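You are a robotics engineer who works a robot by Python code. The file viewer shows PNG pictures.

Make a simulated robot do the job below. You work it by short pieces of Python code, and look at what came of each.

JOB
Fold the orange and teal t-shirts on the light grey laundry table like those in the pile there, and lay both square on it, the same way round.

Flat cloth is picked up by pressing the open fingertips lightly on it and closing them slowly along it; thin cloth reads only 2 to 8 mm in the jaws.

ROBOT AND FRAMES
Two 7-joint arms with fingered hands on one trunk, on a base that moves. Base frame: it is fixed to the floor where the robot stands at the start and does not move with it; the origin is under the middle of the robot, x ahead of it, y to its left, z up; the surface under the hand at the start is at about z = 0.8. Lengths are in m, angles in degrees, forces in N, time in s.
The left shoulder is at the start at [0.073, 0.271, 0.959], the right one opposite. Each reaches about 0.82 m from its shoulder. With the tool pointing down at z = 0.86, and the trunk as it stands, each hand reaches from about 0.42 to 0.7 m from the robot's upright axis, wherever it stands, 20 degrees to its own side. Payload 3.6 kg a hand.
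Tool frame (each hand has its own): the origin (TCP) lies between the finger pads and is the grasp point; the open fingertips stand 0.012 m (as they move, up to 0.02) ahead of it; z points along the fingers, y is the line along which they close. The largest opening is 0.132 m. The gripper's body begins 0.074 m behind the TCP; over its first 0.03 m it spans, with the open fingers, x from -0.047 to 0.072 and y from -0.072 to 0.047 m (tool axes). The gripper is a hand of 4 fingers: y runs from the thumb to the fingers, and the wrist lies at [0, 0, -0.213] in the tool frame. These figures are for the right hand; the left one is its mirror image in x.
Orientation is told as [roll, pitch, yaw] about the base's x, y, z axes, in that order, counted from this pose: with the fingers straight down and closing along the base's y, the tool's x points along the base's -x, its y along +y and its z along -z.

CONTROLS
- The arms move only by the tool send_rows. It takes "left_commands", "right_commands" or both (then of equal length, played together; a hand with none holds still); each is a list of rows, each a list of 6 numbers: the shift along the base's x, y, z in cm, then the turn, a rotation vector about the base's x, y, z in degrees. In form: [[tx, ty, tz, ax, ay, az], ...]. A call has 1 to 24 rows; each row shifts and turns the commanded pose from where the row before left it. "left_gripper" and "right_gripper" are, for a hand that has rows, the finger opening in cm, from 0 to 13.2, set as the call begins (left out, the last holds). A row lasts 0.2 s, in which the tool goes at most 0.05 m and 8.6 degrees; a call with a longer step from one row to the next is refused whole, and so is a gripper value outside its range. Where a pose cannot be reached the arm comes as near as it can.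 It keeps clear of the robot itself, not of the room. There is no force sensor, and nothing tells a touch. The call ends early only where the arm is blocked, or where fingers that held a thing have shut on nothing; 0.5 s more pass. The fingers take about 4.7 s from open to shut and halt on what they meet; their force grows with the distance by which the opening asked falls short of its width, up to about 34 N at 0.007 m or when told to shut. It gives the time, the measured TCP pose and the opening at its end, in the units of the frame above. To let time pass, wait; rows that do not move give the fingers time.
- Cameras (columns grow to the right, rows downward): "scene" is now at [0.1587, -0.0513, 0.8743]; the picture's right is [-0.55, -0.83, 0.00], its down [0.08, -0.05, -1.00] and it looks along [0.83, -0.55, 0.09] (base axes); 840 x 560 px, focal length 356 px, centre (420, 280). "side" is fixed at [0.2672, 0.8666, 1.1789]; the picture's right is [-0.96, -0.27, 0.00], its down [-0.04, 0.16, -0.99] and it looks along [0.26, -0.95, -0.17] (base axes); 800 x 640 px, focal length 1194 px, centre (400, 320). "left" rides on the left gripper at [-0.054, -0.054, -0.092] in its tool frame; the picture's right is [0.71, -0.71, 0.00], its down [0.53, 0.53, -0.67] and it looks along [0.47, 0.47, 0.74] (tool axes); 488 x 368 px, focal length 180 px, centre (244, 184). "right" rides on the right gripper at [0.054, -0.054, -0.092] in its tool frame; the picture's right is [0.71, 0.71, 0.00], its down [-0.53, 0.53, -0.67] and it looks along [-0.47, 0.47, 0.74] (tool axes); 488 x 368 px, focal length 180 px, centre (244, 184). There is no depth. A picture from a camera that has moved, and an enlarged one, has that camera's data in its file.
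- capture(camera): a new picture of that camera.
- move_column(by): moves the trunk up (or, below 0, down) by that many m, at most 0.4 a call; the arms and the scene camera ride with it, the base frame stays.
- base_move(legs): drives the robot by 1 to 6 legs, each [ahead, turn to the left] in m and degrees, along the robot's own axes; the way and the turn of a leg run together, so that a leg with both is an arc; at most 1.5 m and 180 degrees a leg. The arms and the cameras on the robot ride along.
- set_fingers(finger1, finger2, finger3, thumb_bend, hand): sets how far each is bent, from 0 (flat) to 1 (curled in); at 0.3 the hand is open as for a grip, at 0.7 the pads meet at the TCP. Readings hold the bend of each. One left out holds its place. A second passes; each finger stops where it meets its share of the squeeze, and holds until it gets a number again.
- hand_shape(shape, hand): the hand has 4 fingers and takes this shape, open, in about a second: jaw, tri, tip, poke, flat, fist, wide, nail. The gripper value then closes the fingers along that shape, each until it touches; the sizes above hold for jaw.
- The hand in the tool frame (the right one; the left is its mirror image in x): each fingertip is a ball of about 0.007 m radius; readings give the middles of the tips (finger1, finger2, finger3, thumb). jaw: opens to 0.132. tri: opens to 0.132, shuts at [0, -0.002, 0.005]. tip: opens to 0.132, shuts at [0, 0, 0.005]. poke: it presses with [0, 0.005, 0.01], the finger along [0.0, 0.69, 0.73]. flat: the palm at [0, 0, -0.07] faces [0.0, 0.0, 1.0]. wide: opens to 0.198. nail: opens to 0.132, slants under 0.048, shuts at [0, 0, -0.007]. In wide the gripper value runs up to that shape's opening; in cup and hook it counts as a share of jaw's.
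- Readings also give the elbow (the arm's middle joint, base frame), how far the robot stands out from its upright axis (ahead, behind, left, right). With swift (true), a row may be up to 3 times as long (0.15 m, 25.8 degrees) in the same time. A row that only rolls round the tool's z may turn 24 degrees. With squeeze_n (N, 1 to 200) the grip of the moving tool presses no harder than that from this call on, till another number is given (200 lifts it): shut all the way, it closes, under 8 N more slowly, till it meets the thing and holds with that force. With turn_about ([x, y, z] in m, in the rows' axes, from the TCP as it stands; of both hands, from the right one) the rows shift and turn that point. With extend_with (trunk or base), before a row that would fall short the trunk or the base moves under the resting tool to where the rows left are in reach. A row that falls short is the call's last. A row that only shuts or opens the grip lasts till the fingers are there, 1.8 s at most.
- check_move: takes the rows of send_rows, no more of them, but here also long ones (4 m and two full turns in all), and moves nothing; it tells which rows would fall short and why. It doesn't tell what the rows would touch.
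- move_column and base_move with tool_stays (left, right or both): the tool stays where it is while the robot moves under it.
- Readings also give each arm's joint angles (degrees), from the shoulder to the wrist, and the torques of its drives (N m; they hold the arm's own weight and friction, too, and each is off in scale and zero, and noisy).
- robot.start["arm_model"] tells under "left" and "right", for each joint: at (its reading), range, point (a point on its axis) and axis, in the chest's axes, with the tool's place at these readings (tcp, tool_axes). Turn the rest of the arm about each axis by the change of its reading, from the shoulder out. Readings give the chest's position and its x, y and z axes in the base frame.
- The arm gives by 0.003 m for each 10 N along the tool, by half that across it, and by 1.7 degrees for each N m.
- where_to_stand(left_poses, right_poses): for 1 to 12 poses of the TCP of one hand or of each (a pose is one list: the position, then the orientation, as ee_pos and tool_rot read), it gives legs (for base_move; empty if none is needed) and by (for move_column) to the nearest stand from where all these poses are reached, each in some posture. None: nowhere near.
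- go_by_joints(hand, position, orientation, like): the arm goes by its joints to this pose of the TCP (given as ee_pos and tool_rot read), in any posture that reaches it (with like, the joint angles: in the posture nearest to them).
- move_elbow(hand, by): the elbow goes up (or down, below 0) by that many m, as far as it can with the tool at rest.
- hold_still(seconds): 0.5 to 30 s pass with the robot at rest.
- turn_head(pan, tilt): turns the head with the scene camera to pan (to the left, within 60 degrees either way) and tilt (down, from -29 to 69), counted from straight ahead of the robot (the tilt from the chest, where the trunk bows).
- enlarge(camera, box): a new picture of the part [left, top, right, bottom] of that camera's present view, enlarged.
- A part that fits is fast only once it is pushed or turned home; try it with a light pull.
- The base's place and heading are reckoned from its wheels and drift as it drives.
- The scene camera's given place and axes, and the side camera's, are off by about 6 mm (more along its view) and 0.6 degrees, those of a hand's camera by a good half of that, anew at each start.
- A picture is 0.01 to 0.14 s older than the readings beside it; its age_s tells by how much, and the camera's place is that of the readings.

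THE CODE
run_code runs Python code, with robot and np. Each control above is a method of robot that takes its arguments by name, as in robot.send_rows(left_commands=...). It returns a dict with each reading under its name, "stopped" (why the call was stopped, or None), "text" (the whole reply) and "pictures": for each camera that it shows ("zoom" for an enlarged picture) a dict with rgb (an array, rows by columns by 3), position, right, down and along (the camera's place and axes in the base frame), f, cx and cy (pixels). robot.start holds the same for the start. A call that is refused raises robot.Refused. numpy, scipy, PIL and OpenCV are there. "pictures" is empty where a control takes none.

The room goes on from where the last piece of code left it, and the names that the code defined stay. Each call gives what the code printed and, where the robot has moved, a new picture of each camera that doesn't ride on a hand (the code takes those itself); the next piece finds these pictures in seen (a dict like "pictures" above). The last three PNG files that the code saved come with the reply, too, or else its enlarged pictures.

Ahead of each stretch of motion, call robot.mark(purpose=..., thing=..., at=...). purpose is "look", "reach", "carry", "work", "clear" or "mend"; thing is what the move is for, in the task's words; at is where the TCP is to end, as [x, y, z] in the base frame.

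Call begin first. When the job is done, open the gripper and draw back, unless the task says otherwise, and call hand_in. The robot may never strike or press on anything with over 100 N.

Request:
begin()

```text
The code runs in /workdir/runs/start0.
t: 0.0
left_ee_pos: [0.3477, -0.0607, 1.0753]
left_tool_rot: [0.5, -0.2, 0.1]
left_gripper_width: 0.1319
left_shape: jaw
left_bend: [0.3, 0.3, 0.3, 0.3]
left_fingertips: [[-0.0732, -0.0002, 0.0046], [0.0004, 0.0731, 0.0052], [0.0721, 0.0003, 0.0047], [-0.0006, -0.0727, 0.005]]
left_joint angles: [156.5, 24.6, -91.7, 62.4, -33.6, 101.9, -17.4]
left_joint torques: [10.24, 6.35, 1.75, -3.75, -0.02, -0.01, 0.04]
left_elbow: [0.247, 0.1969, 1.2091]
right_ee_pos: [0.3465, -0.3607, 1.0754]
right_tool_rot: [0.3, -0.3, -0.4]
right_gripper_width: 0.1319
right_shape: jaw
right_bend: [0.3, 0.3, 0.3, 0.3]
right_fingertips: [[0.0718, 0.0004, 0.0048], [0.0, 0.0721, 0.0049], [-0.0717, -0.0004, 0.0046], [0.0002, -0.0731, 0.0053]]
right_joint angles: [168.9, 88.9, -116.6, 97.8, 133.1, -115.0, -48.4]
right_joint torques: [6.09, -7.15, 4.31, -2.52, 0.03, -0.07, -0.01]
right_elbow: [0.1409, -0.5106, 1.148]
trunk travel left (down, up): [-0.204, 0.472]
robot x, y, heading: [0.0008, -0.0074, 0.4]
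stands out: [0.43, 0.26, 0.34, 0.59]
chest position: [0.0395, 0.0, 0.9265]
chest axes: [[0.9828, 0.0, -0.1847], [0.0, 1.0, 0.0001], [0.1847, -0.0001, 0.9828]]
head pan, tilt: [-33.4, -5.3]
at 0 s; pictures: scene, side
```

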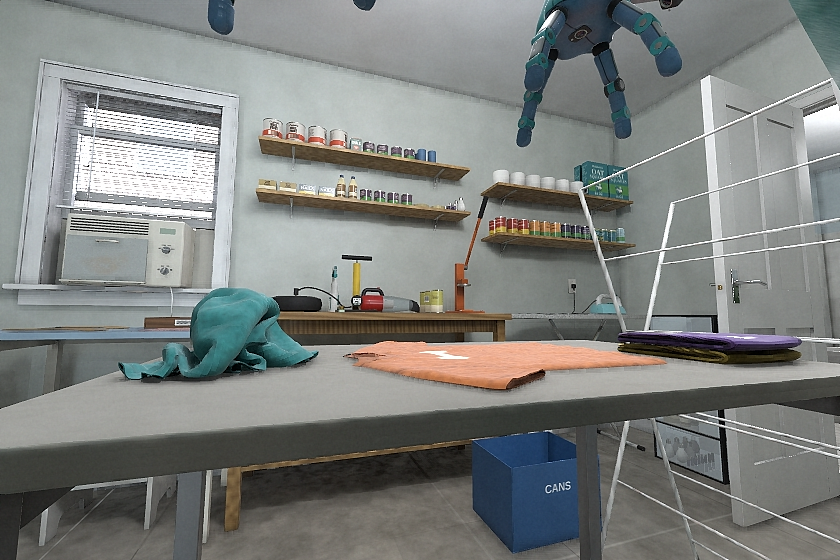

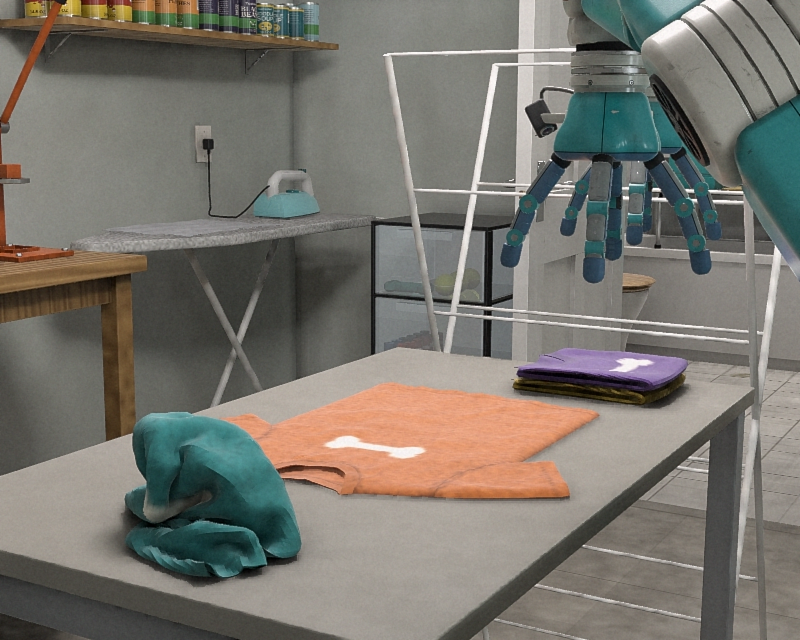

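```python
import numpy as np, cv2
from PIL import Image
print(robot.start.keys())
print(robot.start["arm_model"])
pics={}
for c in ["left","right"]:
    r=robot.capture(camera=c)
    p=r["pictures"][c]; pics[c]=p
    print(c,{k:v for k,v in p.items() if k!='rgb'})
    Image.fromarray(p['rgb']).resize((976,736),Image.LANCZOS).save(f"{c}.png")
r=robot.enlarge(camera="side",box=[490,320,710,440])
Image.fromarray(r["pictures"]["zoom"]['rgb']).save("z.png")
for k,p in robot.start['pictures'].items(): print(k,{k:v for k,v in p.items() if k!='rgb'})
```

```text
dict_keys(['stopped', 'text', 't', 'left_ee_pos', 'left_tool_rot', 'left_gripper_width', 'left_shape', 'left_bend', 'left_fingertips', 'left_joint angles', 'left_joint torques', 'left_elbow', 'right_ee_pos', 'right_tool_rot', 'right_gripper_width', 'right_shape', 'right_bend', 'right_fingertips', 'right_joint angles', 'right_joint torques', 'right_elbow', 'trunk travel left (down, up)', 'robot x, y, heading', 'stands out', 'chest position', 'chest axes', 'head pan, tilt', 'pictures', 'arm_model'])
{'left': {'at': [156.49, 24.6, -91.66, 62.43, -33.64, 101.93, -17.44], 'range': [[-66.0, 170.0], [-23.0, 147.0], [-147.0, 147.0], [2.0, 144.0], [-164.0, 164.0], [-115.0, 115.0], [-172.0, 172.0]], 'point': [[0.019, 0.2146, 0.0014], [0.027, 0.2713, 0.0382], [0.0639, 0.2577, 0.1231], [0.1524, 0.1973, 0.3157], [0.1848, 0.1206, 0.3648], [0.2341, -0.0624, 0.4138], [0.2445, -0.062, 0.3598]], 'axis': [[0.0002, -0.9554, -0.2955], [-0.9173, -0.1178, 0.3803], [-0.3948, 0.1455, -0.9072], [0.9155, 0.1462, -0.3749], [-0.2519, 0.9348, -0.2505], [0.936, 0.3011, 0.1824], [-0.1885, -0.0087, 0.982]], 'slides': [False, False, False, False, False, False, False], 'tcp': [0.2743, -0.0606, 0.2048], 'tool_axes': [[-0.9821, -0.0015, -0.1885], [-0.0032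, 1.0, 0.0083], [0.1885, 0.0087, -0.982]]}, 'right': {'at': [168.92, 88.95, -116.64, 97.85, 133.12, -114.96, -48.4], 'range': [[-66.0, 170.0], [-23.0, 147.0], [-147.0, 147.0], [2.0, 144.0], [-164.0, 164.0], [-115.0, 115.0], [-172.0, 172.0]], 'point': [[0.019, -0.2145, 0.0014], [0.0228, -0.2708, 0.0394], [0.0284, -0.3472, 0.0932], [0.059, -0.5113, 0.237], [0.1174, -0.4781, 0.3065], [0.2327, -0.3616, 0.4137], [0.2432, -0.3613, 0.3597]], 'axis': [[-0.0002, -0.9553, 0.2956], [0.9815, -0.0568, -0.1829], [0.0597, -0.8166, 0.5742], [-0.7958, 0.3084, 0.5212], [0.5889, 0.595, 0.547], [0.6472, -0.7525, 0.1218], [0.1905, 0.0049, -0.9817]], 'slides': [False, False, False, False, False, False, False], 'tcp': [0.2733, -0.3606, 0.2047], 'tool_axes': [[-0.9817, 0.0071, -0.1904], [0.0061, 1.0, 0.0062], [0.1905, 0.0049, -0.9817]]}}
left {'position': array([ 0.4011, -0.1148,  1.1665]), 'right': array([-0.7065, -0.7077, -0.0079]), 'down': array([-0.5284,  0.5201,  0.6711]), 'along': array([-0.4707,  0.4783, -0.7414]), 'f': 180.3, 'cx': 244.0, 'cy': 184.0, 'age_s': 0.029}
right {'position': array([ 0.2916, -0.4144,  1.1663]), 'right': array([-7.015e-01,  7.127e-01, -4.000e-04]), 'down': array([0.5268, 0.519 , 0.6732]), 'along': array([ 0.4799,  0.472 , -0.7395]), 'f': 180.3, 'cx': 244.0, 'cy': 184.0, 'age_s': 0.016}
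scene {'position': array([ 0.1587, -0.0513,  0.8743]), 'right': array([-5.508e-01, -8.347e-01,  4.000e-04]), 'down': array([ 0.0762, -0.0507, -0.9958]), 'along': array([ 0.8312, -0.5484,  0.0915]), 'f': 356.4, 'cx': 420.0, 'cy': 280.0, 'age_s': 0.016}
right {'position': array([ 0.2916, -0.4144,  1.1663]), 'right': array([-7.015e-01,  7.127e-01, -4.000e-04]), 'down': array([0.5268, 0.519 , 0.6732]), 'along': array([ 0.4799,  0.472 , -0.7395]), 'f': 180.3, 'cx': 244.0, 'cy': 184.0, 'age_s': 0.016}
left {'position': array([ 0.4011, -0.1148,  1.1665]), 'right': array([-0.7065, -0.7077, -0.0079]), 'down': array([-0.5284,  0.5201,  0.6711]), 'along': array([-0.4707,  0.4783, -0.7414]), 'f': 180.3, 'cx': 244.0, 'cy': 184.0, 'age_s': 0.029}
side {'position': array([0.2672, 0.8666, 1.1789]), 'right': array([-0.9637, -0.2669,  0.    ]), 'down': array([-0.0445,  0.1608, -0.986 ]), 'along': array([ 0.2632, -0.9502, -0.1668]), 'f': 1194.3, 'cx': 400.0, 'cy': 320.0, 'age_s': 0.049}
at 0 s; pictures: left.png, right.png, z.png
```

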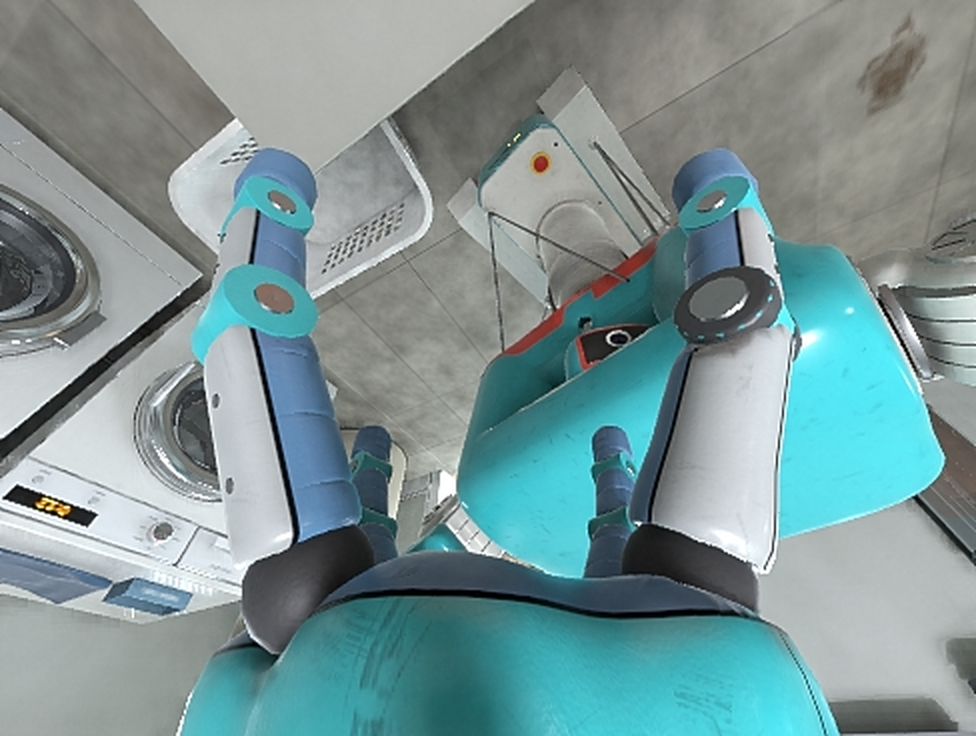

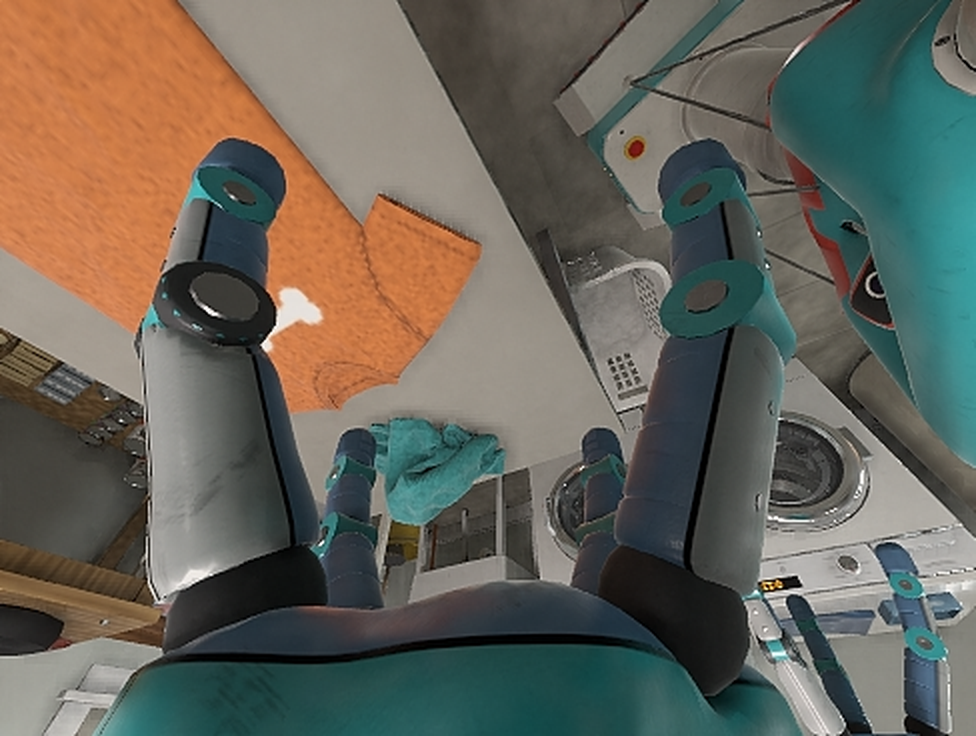

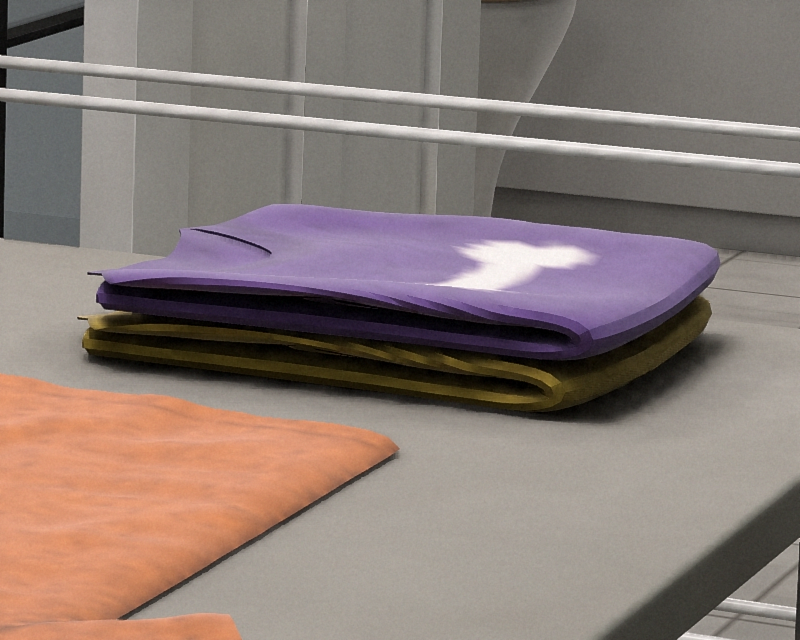

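```python
def zoom(cam,box,name):
    r=robot.enlarge(camera=cam,box=box); p=r["pictures"]["zoom"]
    Image.fromarray(p['rgb']).save(name); return p
z1=zoom("scene",[600,305,820,385],"a.png")
z2=zoom("side",[200,350,620,530],"b.png")
z3=zoom("side",[100,390,330,600],"c.png")
print(z1['rgb'].shape,z2['rgb'].shape)
```

```text
(560, 840, 3) (640, 800, 3)
at 0 s; pictures: a.png, b.png, c.png
```

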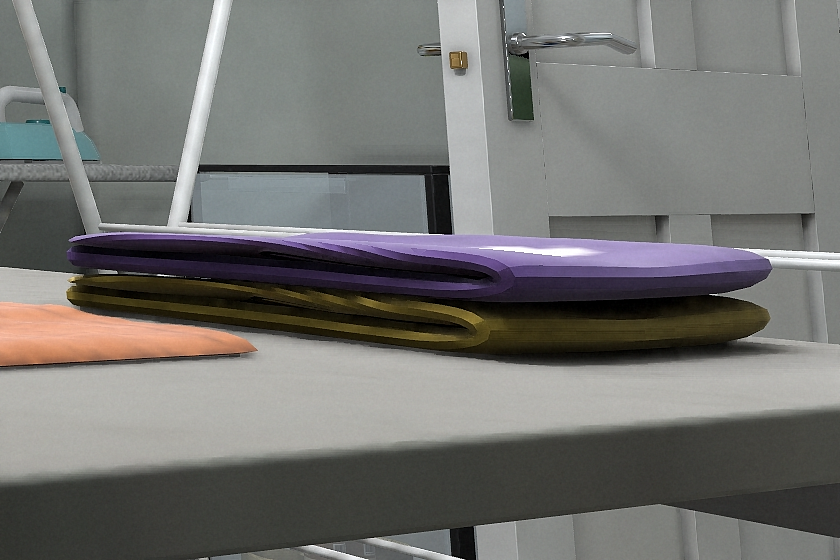

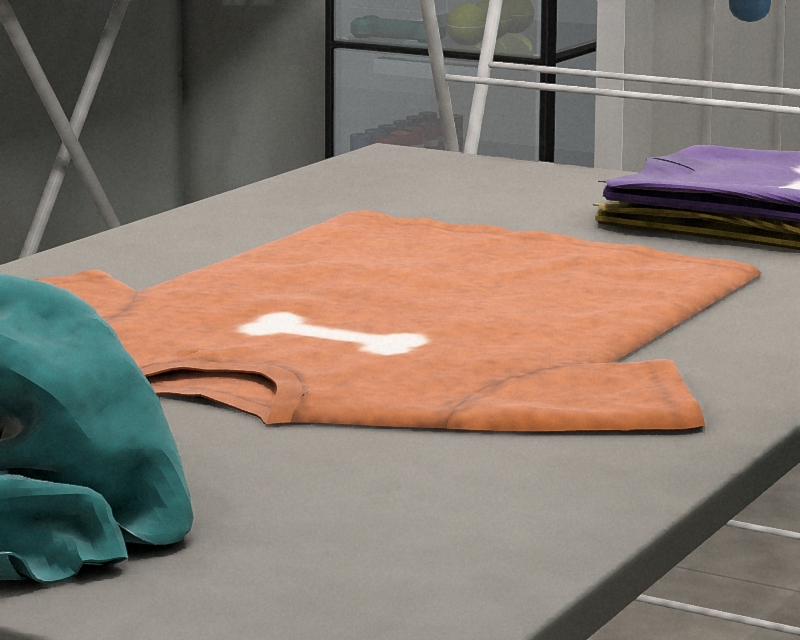

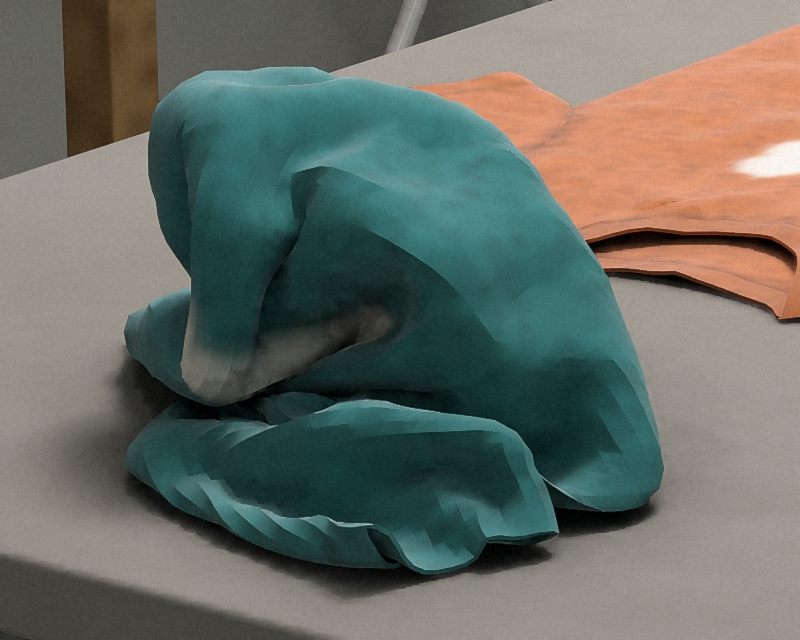

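```python
def ray(p,u,v):
    d=np.array(p['along'])+np.array(p['right'])*(u-p['cx'])/p['f']+np.array(p['down'])*(v-p['cy'])/p['f']
    return np.array(p['position'],float),d/np.linalg.norm(d)
def hit(p,u,v,z):
    o,d=ray(p,u,v); return o+d*(z-o[2])/d[2]
def tri(*obs):
    A=np.zeros((3,3));b=np.zeros(3);rs=[]
    for p,u,v in obs:
        o,d=ray(p,u,v);M=np.eye(3)-np.outer(d,d);A+=M;b+=M@o;rs.append((o,M))
    x=np.linalg.solve(A,b); return x.round(4),[round(float(np.linalg.norm(M@(x-o))),4) for o,M in rs]
def proj(p,X):
    X=np.asarray(X,float)-np.array(p['position']); a=X@np.array(p['along'])
    return np.stack([p['cx']+p['f']*(X@np.array(p['right']))/a,p['cy']+p['f']*(X@np.array(p['down']))/a],-1),a
def topdown(p,z,xr=(0.15,1.05),yr=(-1.1,0.3),s=800,name=None,grid=0.1):
    # up = +x, left = +y
    H=int((xr[1]-xr[0])*s);W=int((yr[1]-yr[0])*s)
    X=xr[1]-(np.arange(H)+.5)/s;Y=yr[1]-(np.arange(W)+.5)/s
    P=np.stack([np.repeat(X[:,None],W,1),np.repeat(Y[None],H,0),np.full((H,W),z)],-1)
    uv,a=proj(p,P);uv[a<=0.01]=-100
    im=cv2.remap(np.ascontiguousarray(p['rgb']),uv[...,0].astype('f4')-.5,uv[...,1].astype('f4')-.5,cv2.INTER_CUBIC)
    if grid:
        ov=im.copy()
        for x in np.arange(np.ceil(xr[0]/grid)*grid,xr[1],grid):
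            r=int((xr[1]-x)*s);cv2.line(ov,(0,r),(W,r),(255,255,0),1);cv2.putText(im,f"{x:.2f}",(2,r-2),0,0.45,(255,255,0),1);cv2.putText(ov,f"{x:.2f}",(2,r-2),0,0.45,(255,255,0),1)
        for y in np.arange(np.ceil(yr[0]/grid)*grid,yr[1],grid):
            c=int((yr[1]-y)*s);cv2.line(ov,(c,0),(c,H),(255,255,0),1);cv2.putText(im,f"{y:.2f}",(c+2,12),0,0.45,(255,255,0),1);cv2.putText(ov,f"{y:.2f}",(c+2,12),0,0.45,(255,255,0),1)
        im=cv2.addWeighted(im,.7,ov,.3,0)
    if name: Image.fromarray(im).save(name)
    return im
S=robot.start['pictures']
print(tri((S['side'],569,497),(S['scene'],507,389),(pics['right'],240.5,122)))
print(tri((S['side'],554,463),(S['scene'],545,374),(pics['right'],190,97)))
print(tri((S['side'],599,415),(S['scene'],667,363)))
topdown(S['side'],0.80,name='a.png');topdown(pics['right'],0.80,name='b.png')
```

```text
(array([ 0.4099, -0.3114,  0.7993]), [0.0048, 0.0056, 0.0027])
(array([ 0.4414, -0.4132,  0.8014]), [0.0029, 0.0032, 0.0016])
(array([ 0.4233, -0.6926,  0.7925]), [0.0031, 0.0031])
at 0 s; pictures: a.png, b.png
```

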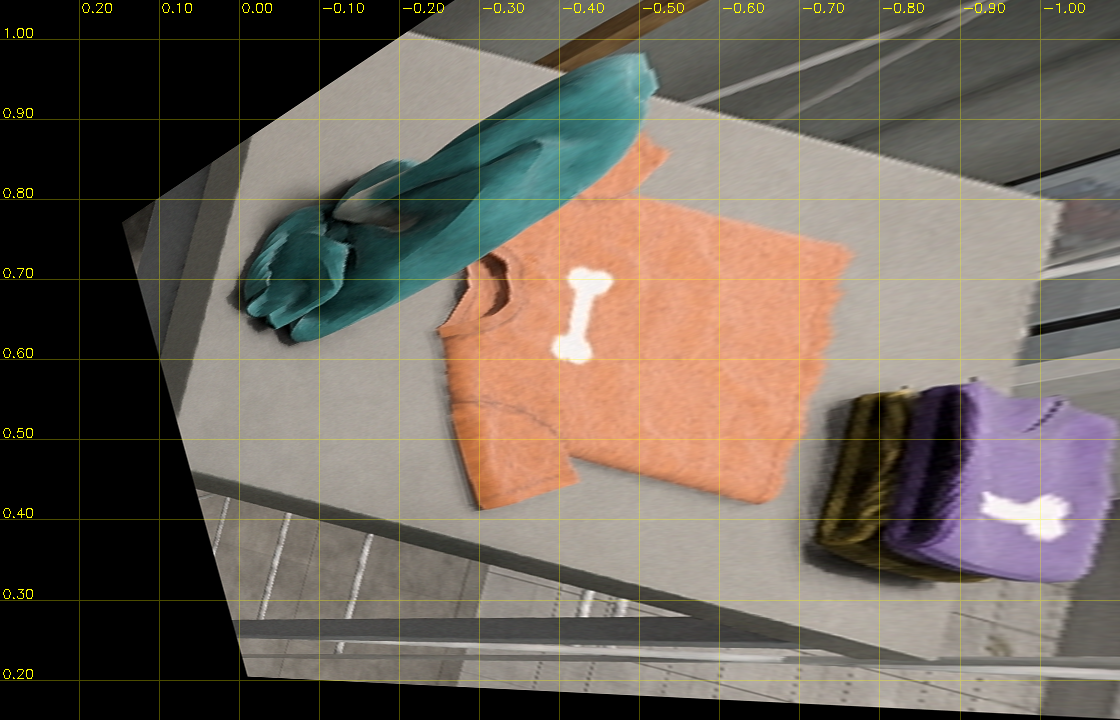

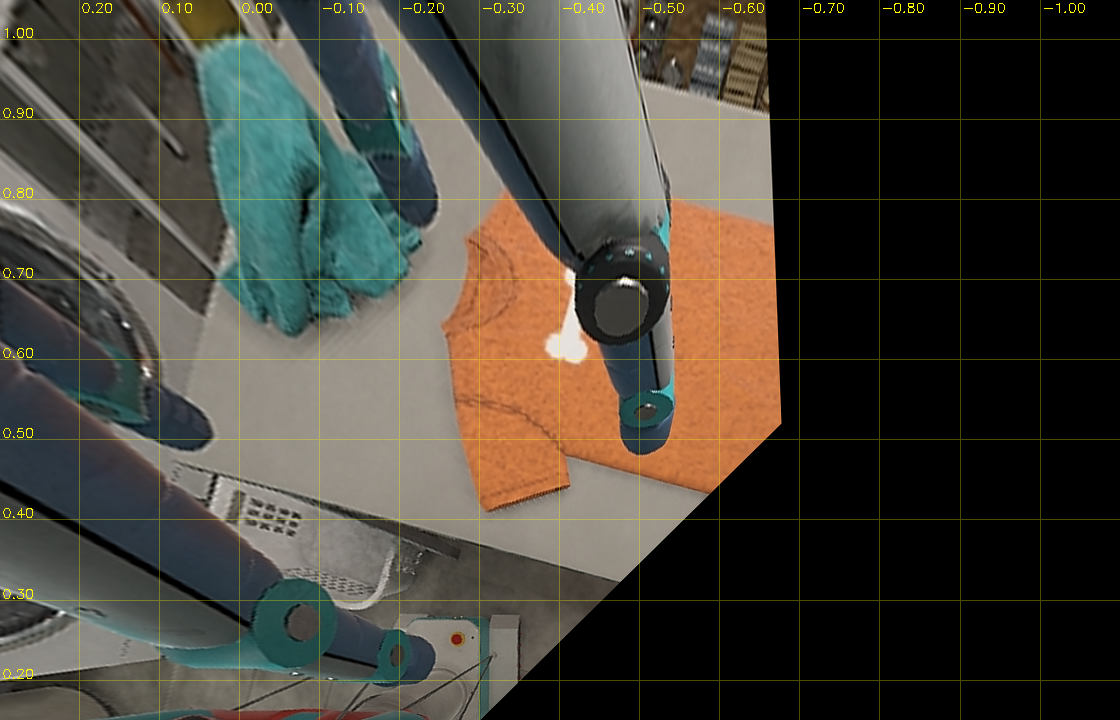

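```python
a=topdown(pics['left'],0.2,xr=(-0.6,0.8),yr=(-0.8,0.9),s=400);b=topdown(pics['right'],0.2,xr=(-0.6,0.8),yr=(-0.8,0.9),s=400)
Image.fromarray(np.hstack([a,b])).save('a.png')
th=np.radians(-14)
def W(u,v,z): return [u*np.cos(th)-v*np.sin(th),u*np.sin(th)+v*np.cos(th),z]
L=[W(0.82,-0.12,0.81)+[0,0,-14],W(0.55,-0.12,0.81)+[0,0,-14],W(0.7,-0.12,1.2)+[0,0,-14]]
R=[W(0.82,-0.52,0.81)+[0,0,-14],W(0.55,-0.52,0.81)+[0,0,-14],W(0.7,-0.52,1.2)+[0,0,-14]]
r=robot.where_to_stand(left_poses=L,right_poses=R);print(r['text'])
print([m for m in dir(robot) if not m.startswith('_')])
```

```text
legs: [[0.0, -59.0], [0.4373, 0.0], [0.0, 44.0]]
by: 0.2
['Refused', 'start']
at 0 s; pictures: scene, side, a.png
```

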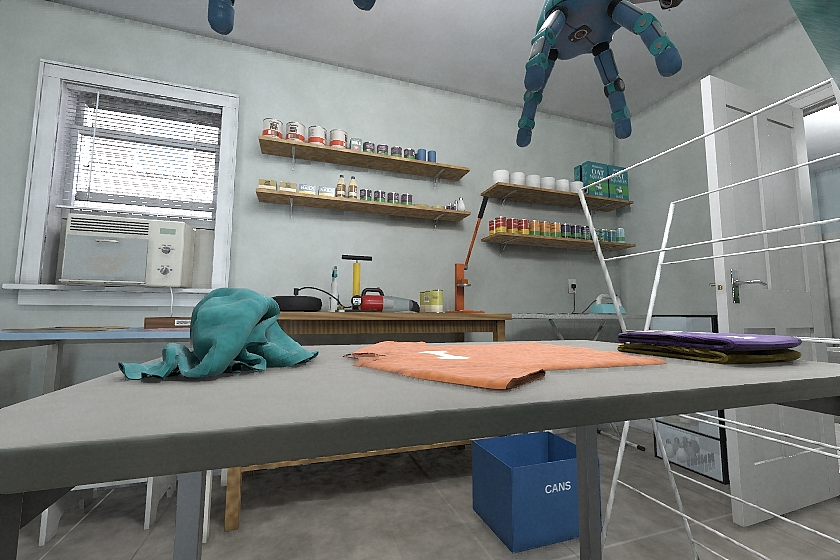

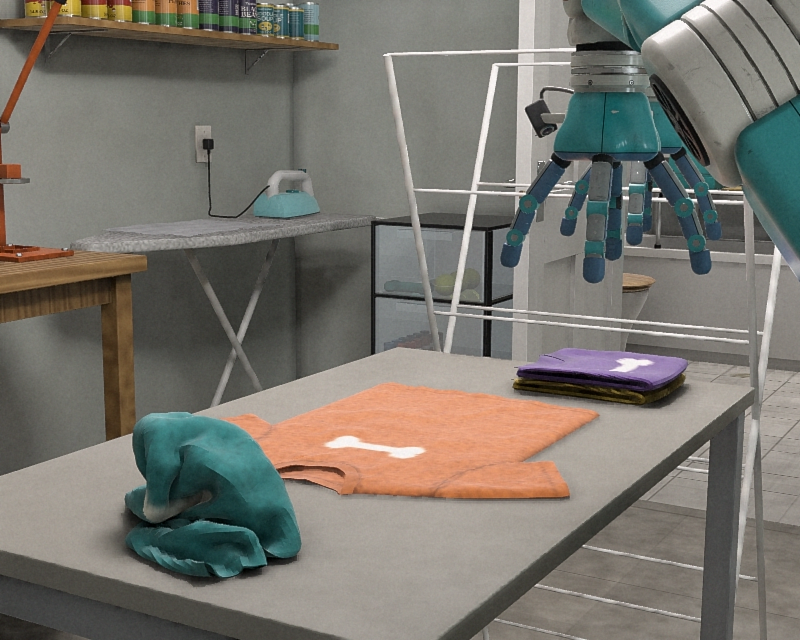

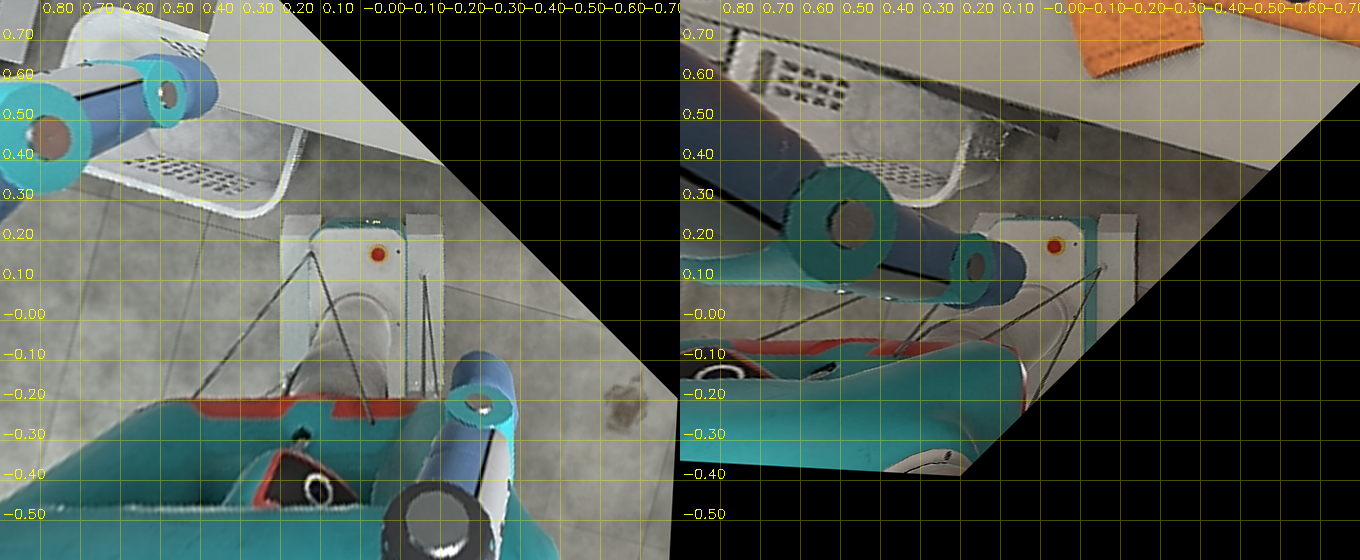

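```python
print(tri((S['side'],388,55),(S['scene'],581,187)))
print(tri((S['side'],494,65),(S['scene'],673,202)))
robot.mark(purpose="look",thing="the t-shirts and the pile on the laundry table",at=[0.35,-0.36,1.42])
r=robot.move_column(by=0.35);print(r['text'])
r=robot.turn_head(pan=-38,tilt=35);print(r['text'])
```

```text
(array([ 0.8398, -1.1453,  1.2908]), [0.0081, 0.0081])
(array([ 0.7409, -1.5863,  1.2905]), [0.0081, 0.0081])
t: 5.0
left_ee_pos: [0.3473, -0.0609, 1.4246]
left_tool_rot: [0.5, -0.1, -0.1]
left_gripper_width: 0.1319
left_shape: jaw
left_bend: [0.3, 0.3, 0.3, 0.3]
left_fingertips: [[-0.0732, -0.0002, 0.0046], [0.0004, 0.0731, 0.0052], [0.0721, 0.0003, 0.0047], [-0.0006, -0.0727, 0.005]]
left_joint angles: [134.1, 17.7, -70.0, 53.0, -53.7, 112.2, -15.7]
left_joint torques: [11.73, 6.72, 2.39, -2.78, 0.02, 0.06, -0.07]
left_elbow: [0.253, 0.1831, 1.5159]
right_ee_pos: [0.3467, -0.3603, 1.4244]
right_tool_rot: [0.3, -0.2, -0.5]
right_gripper_width: 0.1319
right_shape: jaw
right_bend: [0.3, 0.3, 0.3, 0.3]
right_fingertips: [[0.0718, 0.0004, 0.0048], [0.0, 0.0721, 0.0049], [-0.0717, -0.0004, 0.0046], [0.0002, -0.0731, 0.0053]]
right_joint angles: [139.7, 84.0, -99.0, 91.6, 129.3, -115.2, -50.5]
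right_joint torques: [8.42, -5.22, 4.54, -2.56, 0.07, -0.14, -0.03]
right_elbow: [0.1349, -0.5019, 1.498]
trunk travel left (down, up): [-0.554, 0.122]
robot x, y, heading: [0.0008, -0.0074, 0.4]
stands out: [0.43, 0.26, 0.34, 0.58]
chest position: [0.0019, -0.0001, 1.276]
chest axes: [[1.0, 0.0, -0.0046], [0.0, 1.0, 0.0001], [0.0046, -0.0001, 1.0]]
head pan, tilt: [-33.4, -5.3]
t: 6.4
left_ee_pos: [0.3482, -0.0606, 1.4252]
left_tool_rot: [0.5, -0.1, -0.1]
left_gripper_width: 0.1319
left_shape: jaw
left_bend: [0.3, 0.3, 0.3, 0.3]
left_fingertips: [[-0.0732, -0.0002, 0.0046], [0.0004, 0.0731, 0.0052], [0.0721, 0.0003, 0.0047], [-0.0006, -0.0727, 0.005]]
left_joint angles: [134.2, 17.6, -70.1, 52.5, -53.8, 112.4, -16.0]
left_joint torques: [11.59, 7.03, 2.52, -2.3, -0.03, -0.03, 0.06]
left_elbow: [0.253, 0.1821, 1.516]
right_ee_pos: [0.3466, -0.3603, 1.425]
right_tool_rot: [0.3, -0.2, -0.4]
right_gripper_width: 0.1319
right_shape: jaw
right_bend: [0.3, 0.3, 0.3, 0.3]
right_fingertips: [[0.0718, 0.0004, 0.0048], [0.0, 0.0721, 0.0049], [-0.0717, -0.0004, 0.0046], [0.0002, -0.0731, 0.0053]]
right_joint angles: [139.7, 83.9, -99.0, 91.5, 129.3, -115.2, -50.5]
right_joint torques: [7.96, -4.77, 4.72, -2.5, 0.02, -0.08, -0.04]
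right_elbow: [0.135, -0.5022, 1.4992]
trunk travel left (down, up): [-0.554, 0.122]
robot x, y, heading: [0.0008, -0.0074, 0.4]
stands out: [0.43, 0.26, 0.34, 0.58]
chest position: [0.0018, -0.0001, 1.276]
chest axes: [[1.0, 0.0, -0.0046], [0.0, 1.0, 0.0001], [0.0046, -0.0001, 1.0]]
head pan, tilt: [-38.0, 34.9]
at 6 s; pictures: scene, side
```

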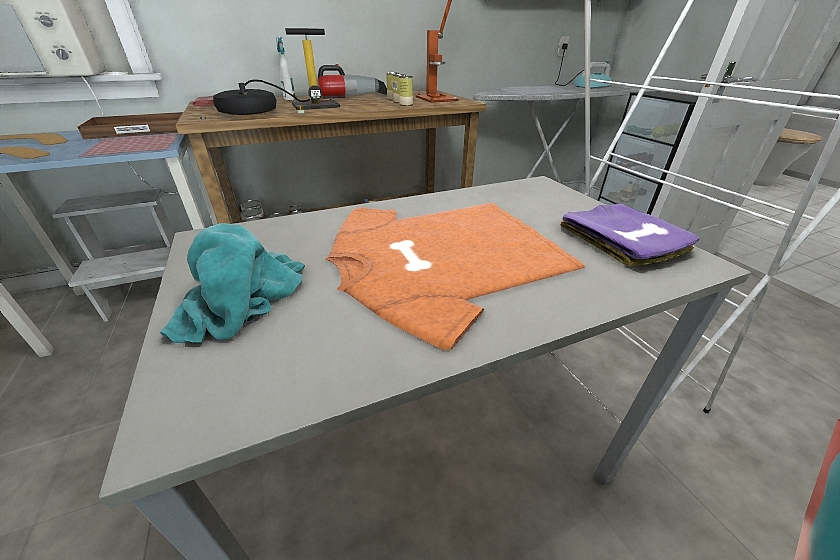

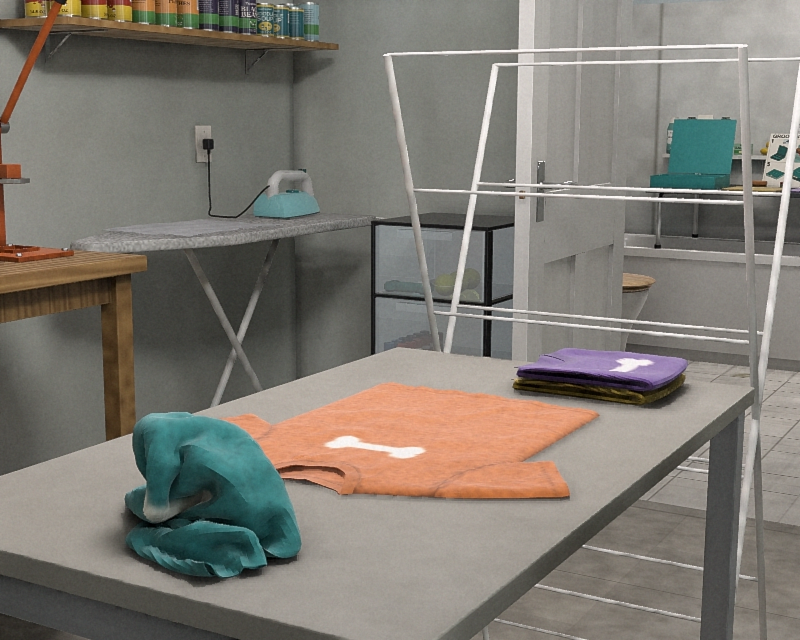

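```python
S1=dict(seen)
p=S1['scene'];print({k:v for k,v in p.items() if k!='rgb'})
print('corner far right',tri((S1['side'],399,348),(p,544,176)))
print('corner near right',tri((S1['side'],754,389),(p,749,270)))
print('sleeve',tri((S1['side'],569,497),(p,451,350)))
print('hem',tri((S1['side'],599,415),(p,584,267)))
print('rack cross',tri((S1['side'],757,420),(p,768,277)))
print('rack foot',hit(p,707,411,0))
print('rack top near',hit(S1['side'],744,46,1.29))
for n,uv in dict(nl=(100,498),fl=(176,232),fr=(544,176),nr=(749,270)).items(): print(n,hit(p,*uv,0.795).round(3))
topdown(p,0.797,name='a.png',xr=(0.15,1.1))
zp=zoom('scene',[545,185,715,285],'b.png')
zt=zoom('scene',[135,210,335,360],'c.png')
```

```text
{'position': array([ 0.1492, -0.0572,  1.1663]), 'right': array([-6.159e-01, -7.878e-01,  4.000e-04]), 'down': array([-0.4515,  0.3526, -0.8197]), 'along': array([ 0.6456, -0.505 , -0.5729]), 'f': 356.4, 'cx': 420.0, 'cy': 280.0, 'age_s': 0.036}
corner far right (array([ 0.8073, -1.0847,  0.7825]), [0.0052, 0.0052])
corner near right (array([ 0.2177, -0.9321,  0.7819]), [0.0059, 0.0059])
sleeve (array([ 0.4113, -0.3167,  0.792 ]), [0.0045, 0.0045])
hem (array([ 0.4185, -0.6739,  0.7902]), [0.0057, 0.0057])
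rack cross (array([ 0.2005, -1.1753,  0.6747]), [0.0098, 0.0098])
rack foot [ 0.12741306 -1.40490631  0.        ]
rack top near [ 0.25940232 -1.12303958  1.29      ]
nl [0.468 0.087 0.795]
fl [ 1.054 -0.068  0.795]
fr [ 0.776 -1.039  0.795]
nr [ 0.21  -0.896  0.795]
at 6 s; pictures: a.png, b.png, c.png
```

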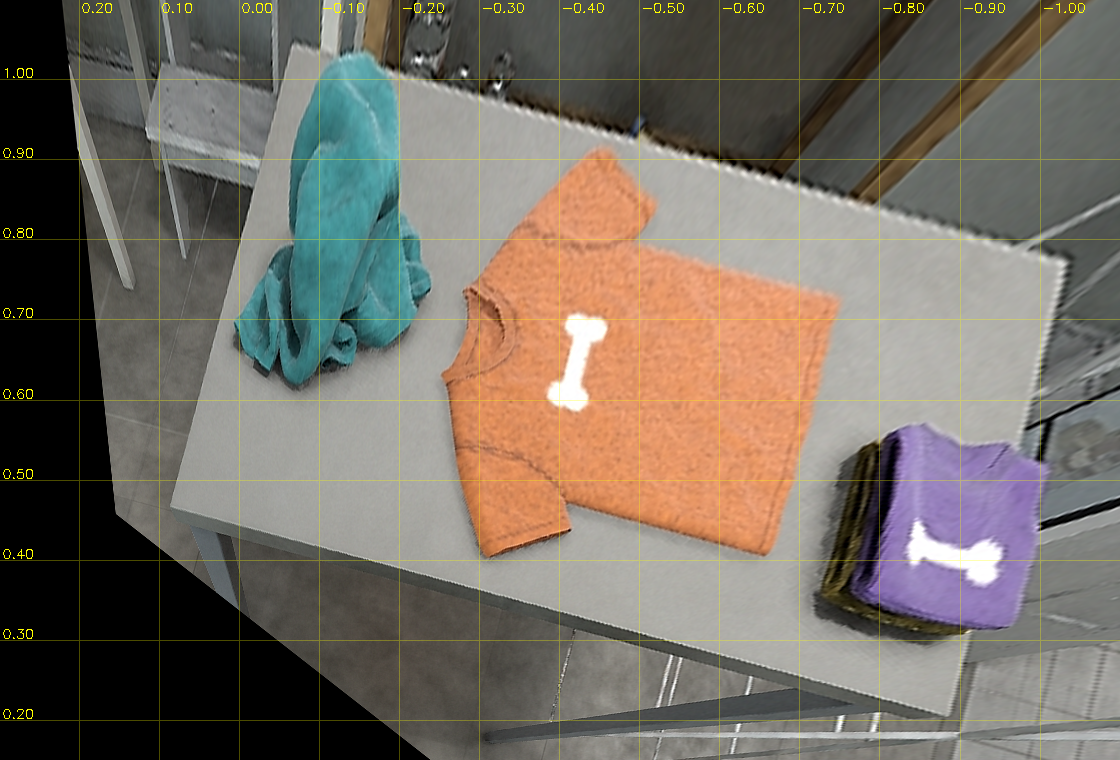

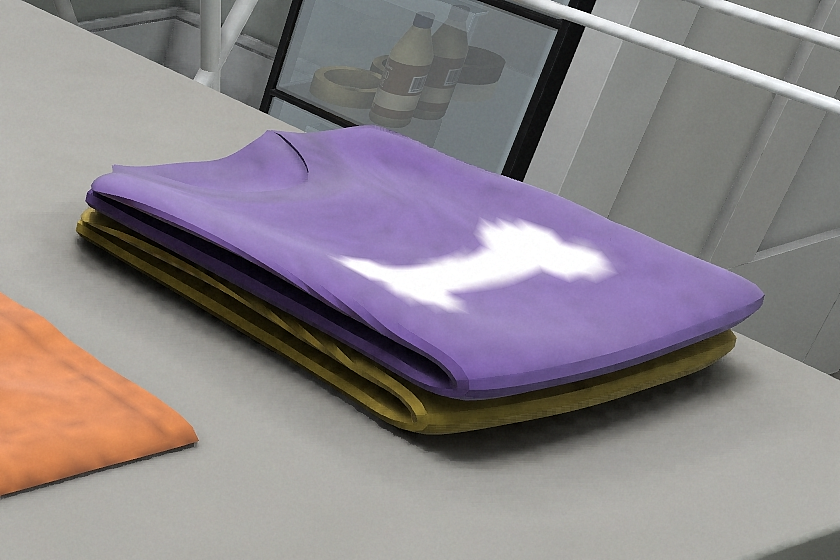

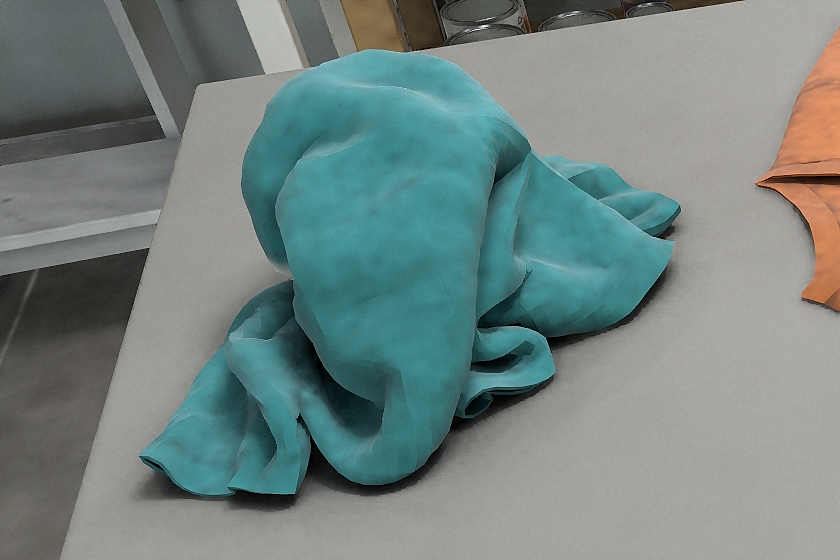

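```python
th=np.radians(-15)
def W(u,v,z): return np.array([u*np.cos(th)-v*np.sin(th),u*np.sin(th)+v*np.cos(th),z])
def UV(X): 
    X=np.asarray(X,float);return np.array([X[0]*np.cos(th)+X[1]*np.sin(th),-X[0]*np.sin(th)+X[1]*np.cos(th),X[2]])
tgt=W(0.21,-0.31,0); x0,y0,h0=0.0008,-0.0074,0.4
d=tgt[:2]-[x0,y0]; a=np.degrees(np.arctan2(d[1],d[0])); print(tgt,a,np.linalg.norm(d))
robot.mark(purpose="reach",thing="orange t-shirt",at=W(0.81,-0.53,0.81).tolist())
r=robot.base_move(legs=[[0,a-h0],[float(np.linalg.norm(d)),0],[0,-15-a]]);print(r['text'])
r=robot.turn_head(pan=-6,tilt=45);print(r['text'])
```

```text
[ 0.12261052 -0.35378901  0.        ] -70.62536022139673 0.36718271457892027
t: 14.7
left_ee_pos: [0.4388, -0.5026, 1.4252]
left_tool_rot: [0.5, 0.0, -17.0]
left_gripper_width: 0.1319
left_shape: jaw
left_bend: [0.3, 0.3, 0.3, 0.3]
left_fingertips: [[-0.0732, -0.0002, 0.0046], [0.0004, 0.0731, 0.0052], [0.0721, 0.0003, 0.0047], [-0.0006, -0.0727, 0.005]]
left_joint angles: [134.2, 17.6, -70.1, 52.7, -53.7, 112.3, -15.4]
left_joint torques: [11.46, 6.84, 2.72, -2.79, -0.01, -0.03, 0.02]
left_elbow: [0.4209, -0.2421, 1.5169]
right_ee_pos: [0.3478, -0.7885, 1.4251]
right_tool_rot: [0.3, -0.2, -17.9]
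right_gripper_width: 0.1319
right_shape: jaw
right_bend: [0.3, 0.3, 0.3, 0.3]
right_fingertips: [[0.0718, 0.0004, 0.0048], [0.0, 0.0721, 0.0049], [-0.0717, -0.0004, 0.0046], [0.0002, -0.0731, 0.0053]]
right_joint angles: [139.5, 83.9, -98.7, 91.4, 129.2, -115.4, -50.5]
right_joint torques: [7.64, -4.99, 4.65, -2.48, 0.06, -0.1, -0.04]
right_elbow: [0.1029, -0.8598, 1.498]
trunk travel left (down, up): [-0.553, 0.122]
robot x, y, heading: [0.1247, -0.338, -17.6]
stands out: [0.43, 0.26, 0.34, 0.58]
chest position: [0.1268, -0.3411, 1.276]
chest axes: [[0.9539, -0.3002, -0.0051], [0.3002, 0.9539, 0.0001], [0.0049, -0.0016, 1.0]]
head pan, tilt: [-38.0, 34.9]
t: 16.1
left_ee_pos: [0.438, -0.5024, 1.4251]
left_tool_rot: [0.5, -0.1, -17.1]
left_gripper_width: 0.1319
left_shape: jaw
left_bend: [0.3, 0.3, 0.3, 0.3]
left_fingertips: [[-0.0732, -0.0002, 0.0046], [0.0004, 0.0731, 0.0052], [0.0721, 0.0003, 0.0047], [-0.0006, -0.0727, 0.005]]
left_joint angles: [134.2, 17.6, -70.1, 52.7, -53.7, 112.3, -15.4]
left_joint torques: [11.49, 6.92, 2.54, -2.64, -0.04, -0.06, 0.03]
left_elbow: [0.4209, -0.2421, 1.5169]
right_ee_pos: [0.3474, -0.7881, 1.4255]
right_tool_rot: [0.3, -0.2, -17.9]
right_gripper_width: 0.1319
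right_shape: jaw
right_bend: [0.3, 0.3, 0.3, 0.3]
right_fingertips: [[0.0718, 0.0004, 0.0048], [0.0, 0.0721, 0.0049], [-0.0717, -0.0004, 0.0046], [0.0002, -0.0731, 0.0053]]
right_joint angles: [139.5, 83.9, -98.7, 91.4, 129.2, -115.4, -50.5]
right_joint torques: [8.07, -4.44, 4.53, -2.28, 0.05, -0.08, -0.06]
right_elbow: [0.1029, -0.8598, 1.498]
trunk travel left (down, up): [-0.553, 0.122]
robot x, y, heading: [0.1247, -0.338, -17.6]
stands out: [0.43, 0.26, 0.34, 0.58]
chest position: [0.1262, -0.3409, 1.2761]
chest axes: [[0.9539, -0.3001, -0.0046], [0.3001, 0.9539, 0.0001], [0.0044, -0.0014, 1.0]]
head pan, tilt: [-6.1, 44.9]
at 16 s; pictures: scene, side
```

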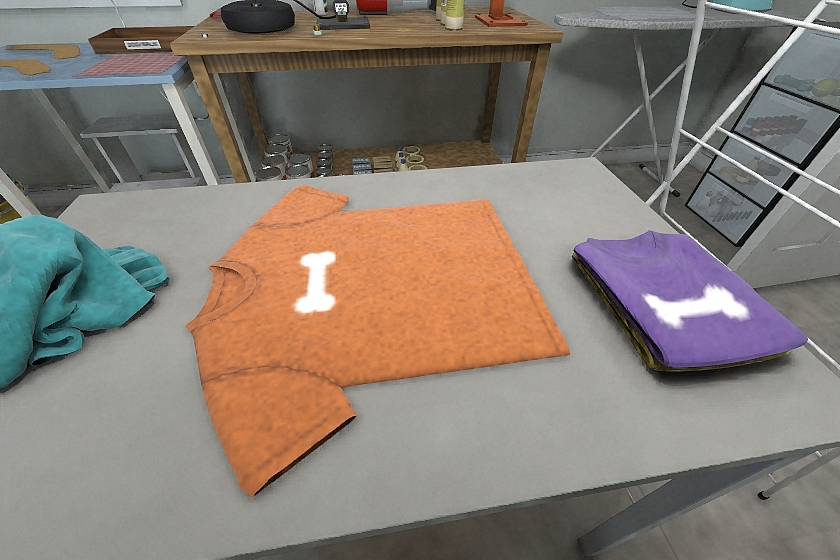

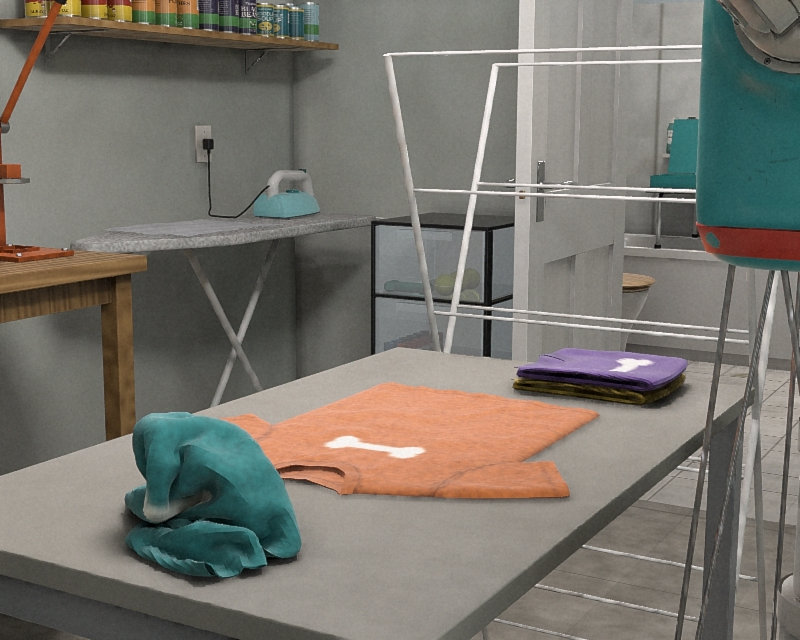

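```python
S2=dict(seen)
def tmap(p,z,ur=(0.38,1.08),vr=(-0.86,0.24),s=1100,name=None,grid=0.05,pts=None):
    H=int((ur[1]-ur[0])*s);Wd=int((vr[1]-vr[0])*s)
    U=np.repeat((ur[1]-(np.arange(H)+.5)/s)[:,None],Wd,1);V=np.repeat((vr[1]-(np.arange(Wd)+.5)/s)[None],H,0)
    P=np.stack([U*np.cos(th)-V*np.sin(th),U*np.sin(th)+V*np.cos(th),np.full((H,Wd),z)],-1)
    uv,a=proj(p,P);uv[a<=0.01]=-100
    im=cv2.remap(np.ascontiguousarray(p['rgb']),uv[...,0].astype('f4')-.5,uv[...,1].astype('f4')-.5,cv2.INTER_CUBIC)
    if grid:
        ov=im.copy()
        for x in np.arange(np.ceil(ur[0]/grid)*grid,ur[1],grid):
            r=int((ur[1]-x)*s);cv2.line(ov,(0,r),(Wd,r),(255,255,0),1)
        for y in np.arange(np.ceil(vr[0]/grid)*grid,vr[1],grid):
            c=int((vr[1]-y)*s);cv2.line(ov,(c,0),(c,H),(255,255,0),1)
        im=cv2.addWeighted(im,.75,ov,.25,0)
        for x in np.arange(np.ceil(ur[0]/grid)*grid,ur[1],grid):
            cv2.putText(im,f"{x:.2f}",(2,int((ur[1]-x)*s)+4),0,0.42,(255,255,0),1)
        for y in np.arange(np.ceil(vr[0]/grid)*grid,vr[1],grid):
            cv2.putText(im,f"{y:.2f}",(int((vr[1]-y)*s)-18,12),0,0.42,(255,255,0),1)
    for q in (pts or []):
        cv2.drawMarker(im,(int((vr[1]-q[1])*s),int((ur[1]-q[0])*s)),(255,0,0),cv2.MARKER_CROSS,12,1)
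    if name: Image.fromarray(im).save(name)
    return im
p=S2['scene']
tmap(p,0.797,name='a.png')
for n,(a,b,c) in dict(sleeve=((569,497),(451,350),(254,494)),hemn=((599,415),(584,267),(569,353)),hemf=((387,382),(494,204),(487,200)),cornerfr=((399,348),(544,176),(594,157)),collar=((341,494),(337,290),(186,329))).items():
    X,e=tri((S1['scene'],*b),(p,*c));X2,e2=tri((S1['side'],*a),(p,*c));print(n,UV(X).round(3),e,UV(X2).round(3),e2)
zp2=zoom('scene',[560,215,820,390],'b.png')
```

```text
sleeve [ 0.469 -0.19   0.807] [0.0068, 0.0068] [ 0.477 -0.183  0.8  ] [0.0003, 0.0003]
hemn [ 0.564 -0.519  0.802] [0.0072, 0.0072] [ 0.573 -0.517  0.8  ] [0.0006, 0.0006]
hemf [ 0.842 -0.497  0.829] [0.0081, 0.0081] [ 0.887 -0.509  0.809] [0.0013, 0.0013]
cornerfr [ 0.966 -0.748  0.825] [0.0074, 0.0074] [ 1.034 -0.79   0.797] [0.0009, 0.0009]
collar [ 0.665 -0.076  0.807] [0.0031, 0.0031] [ 0.676 -0.069  0.801] [0.0017, 0.0017]
at 16 s; pictures: a.png, b.png
```

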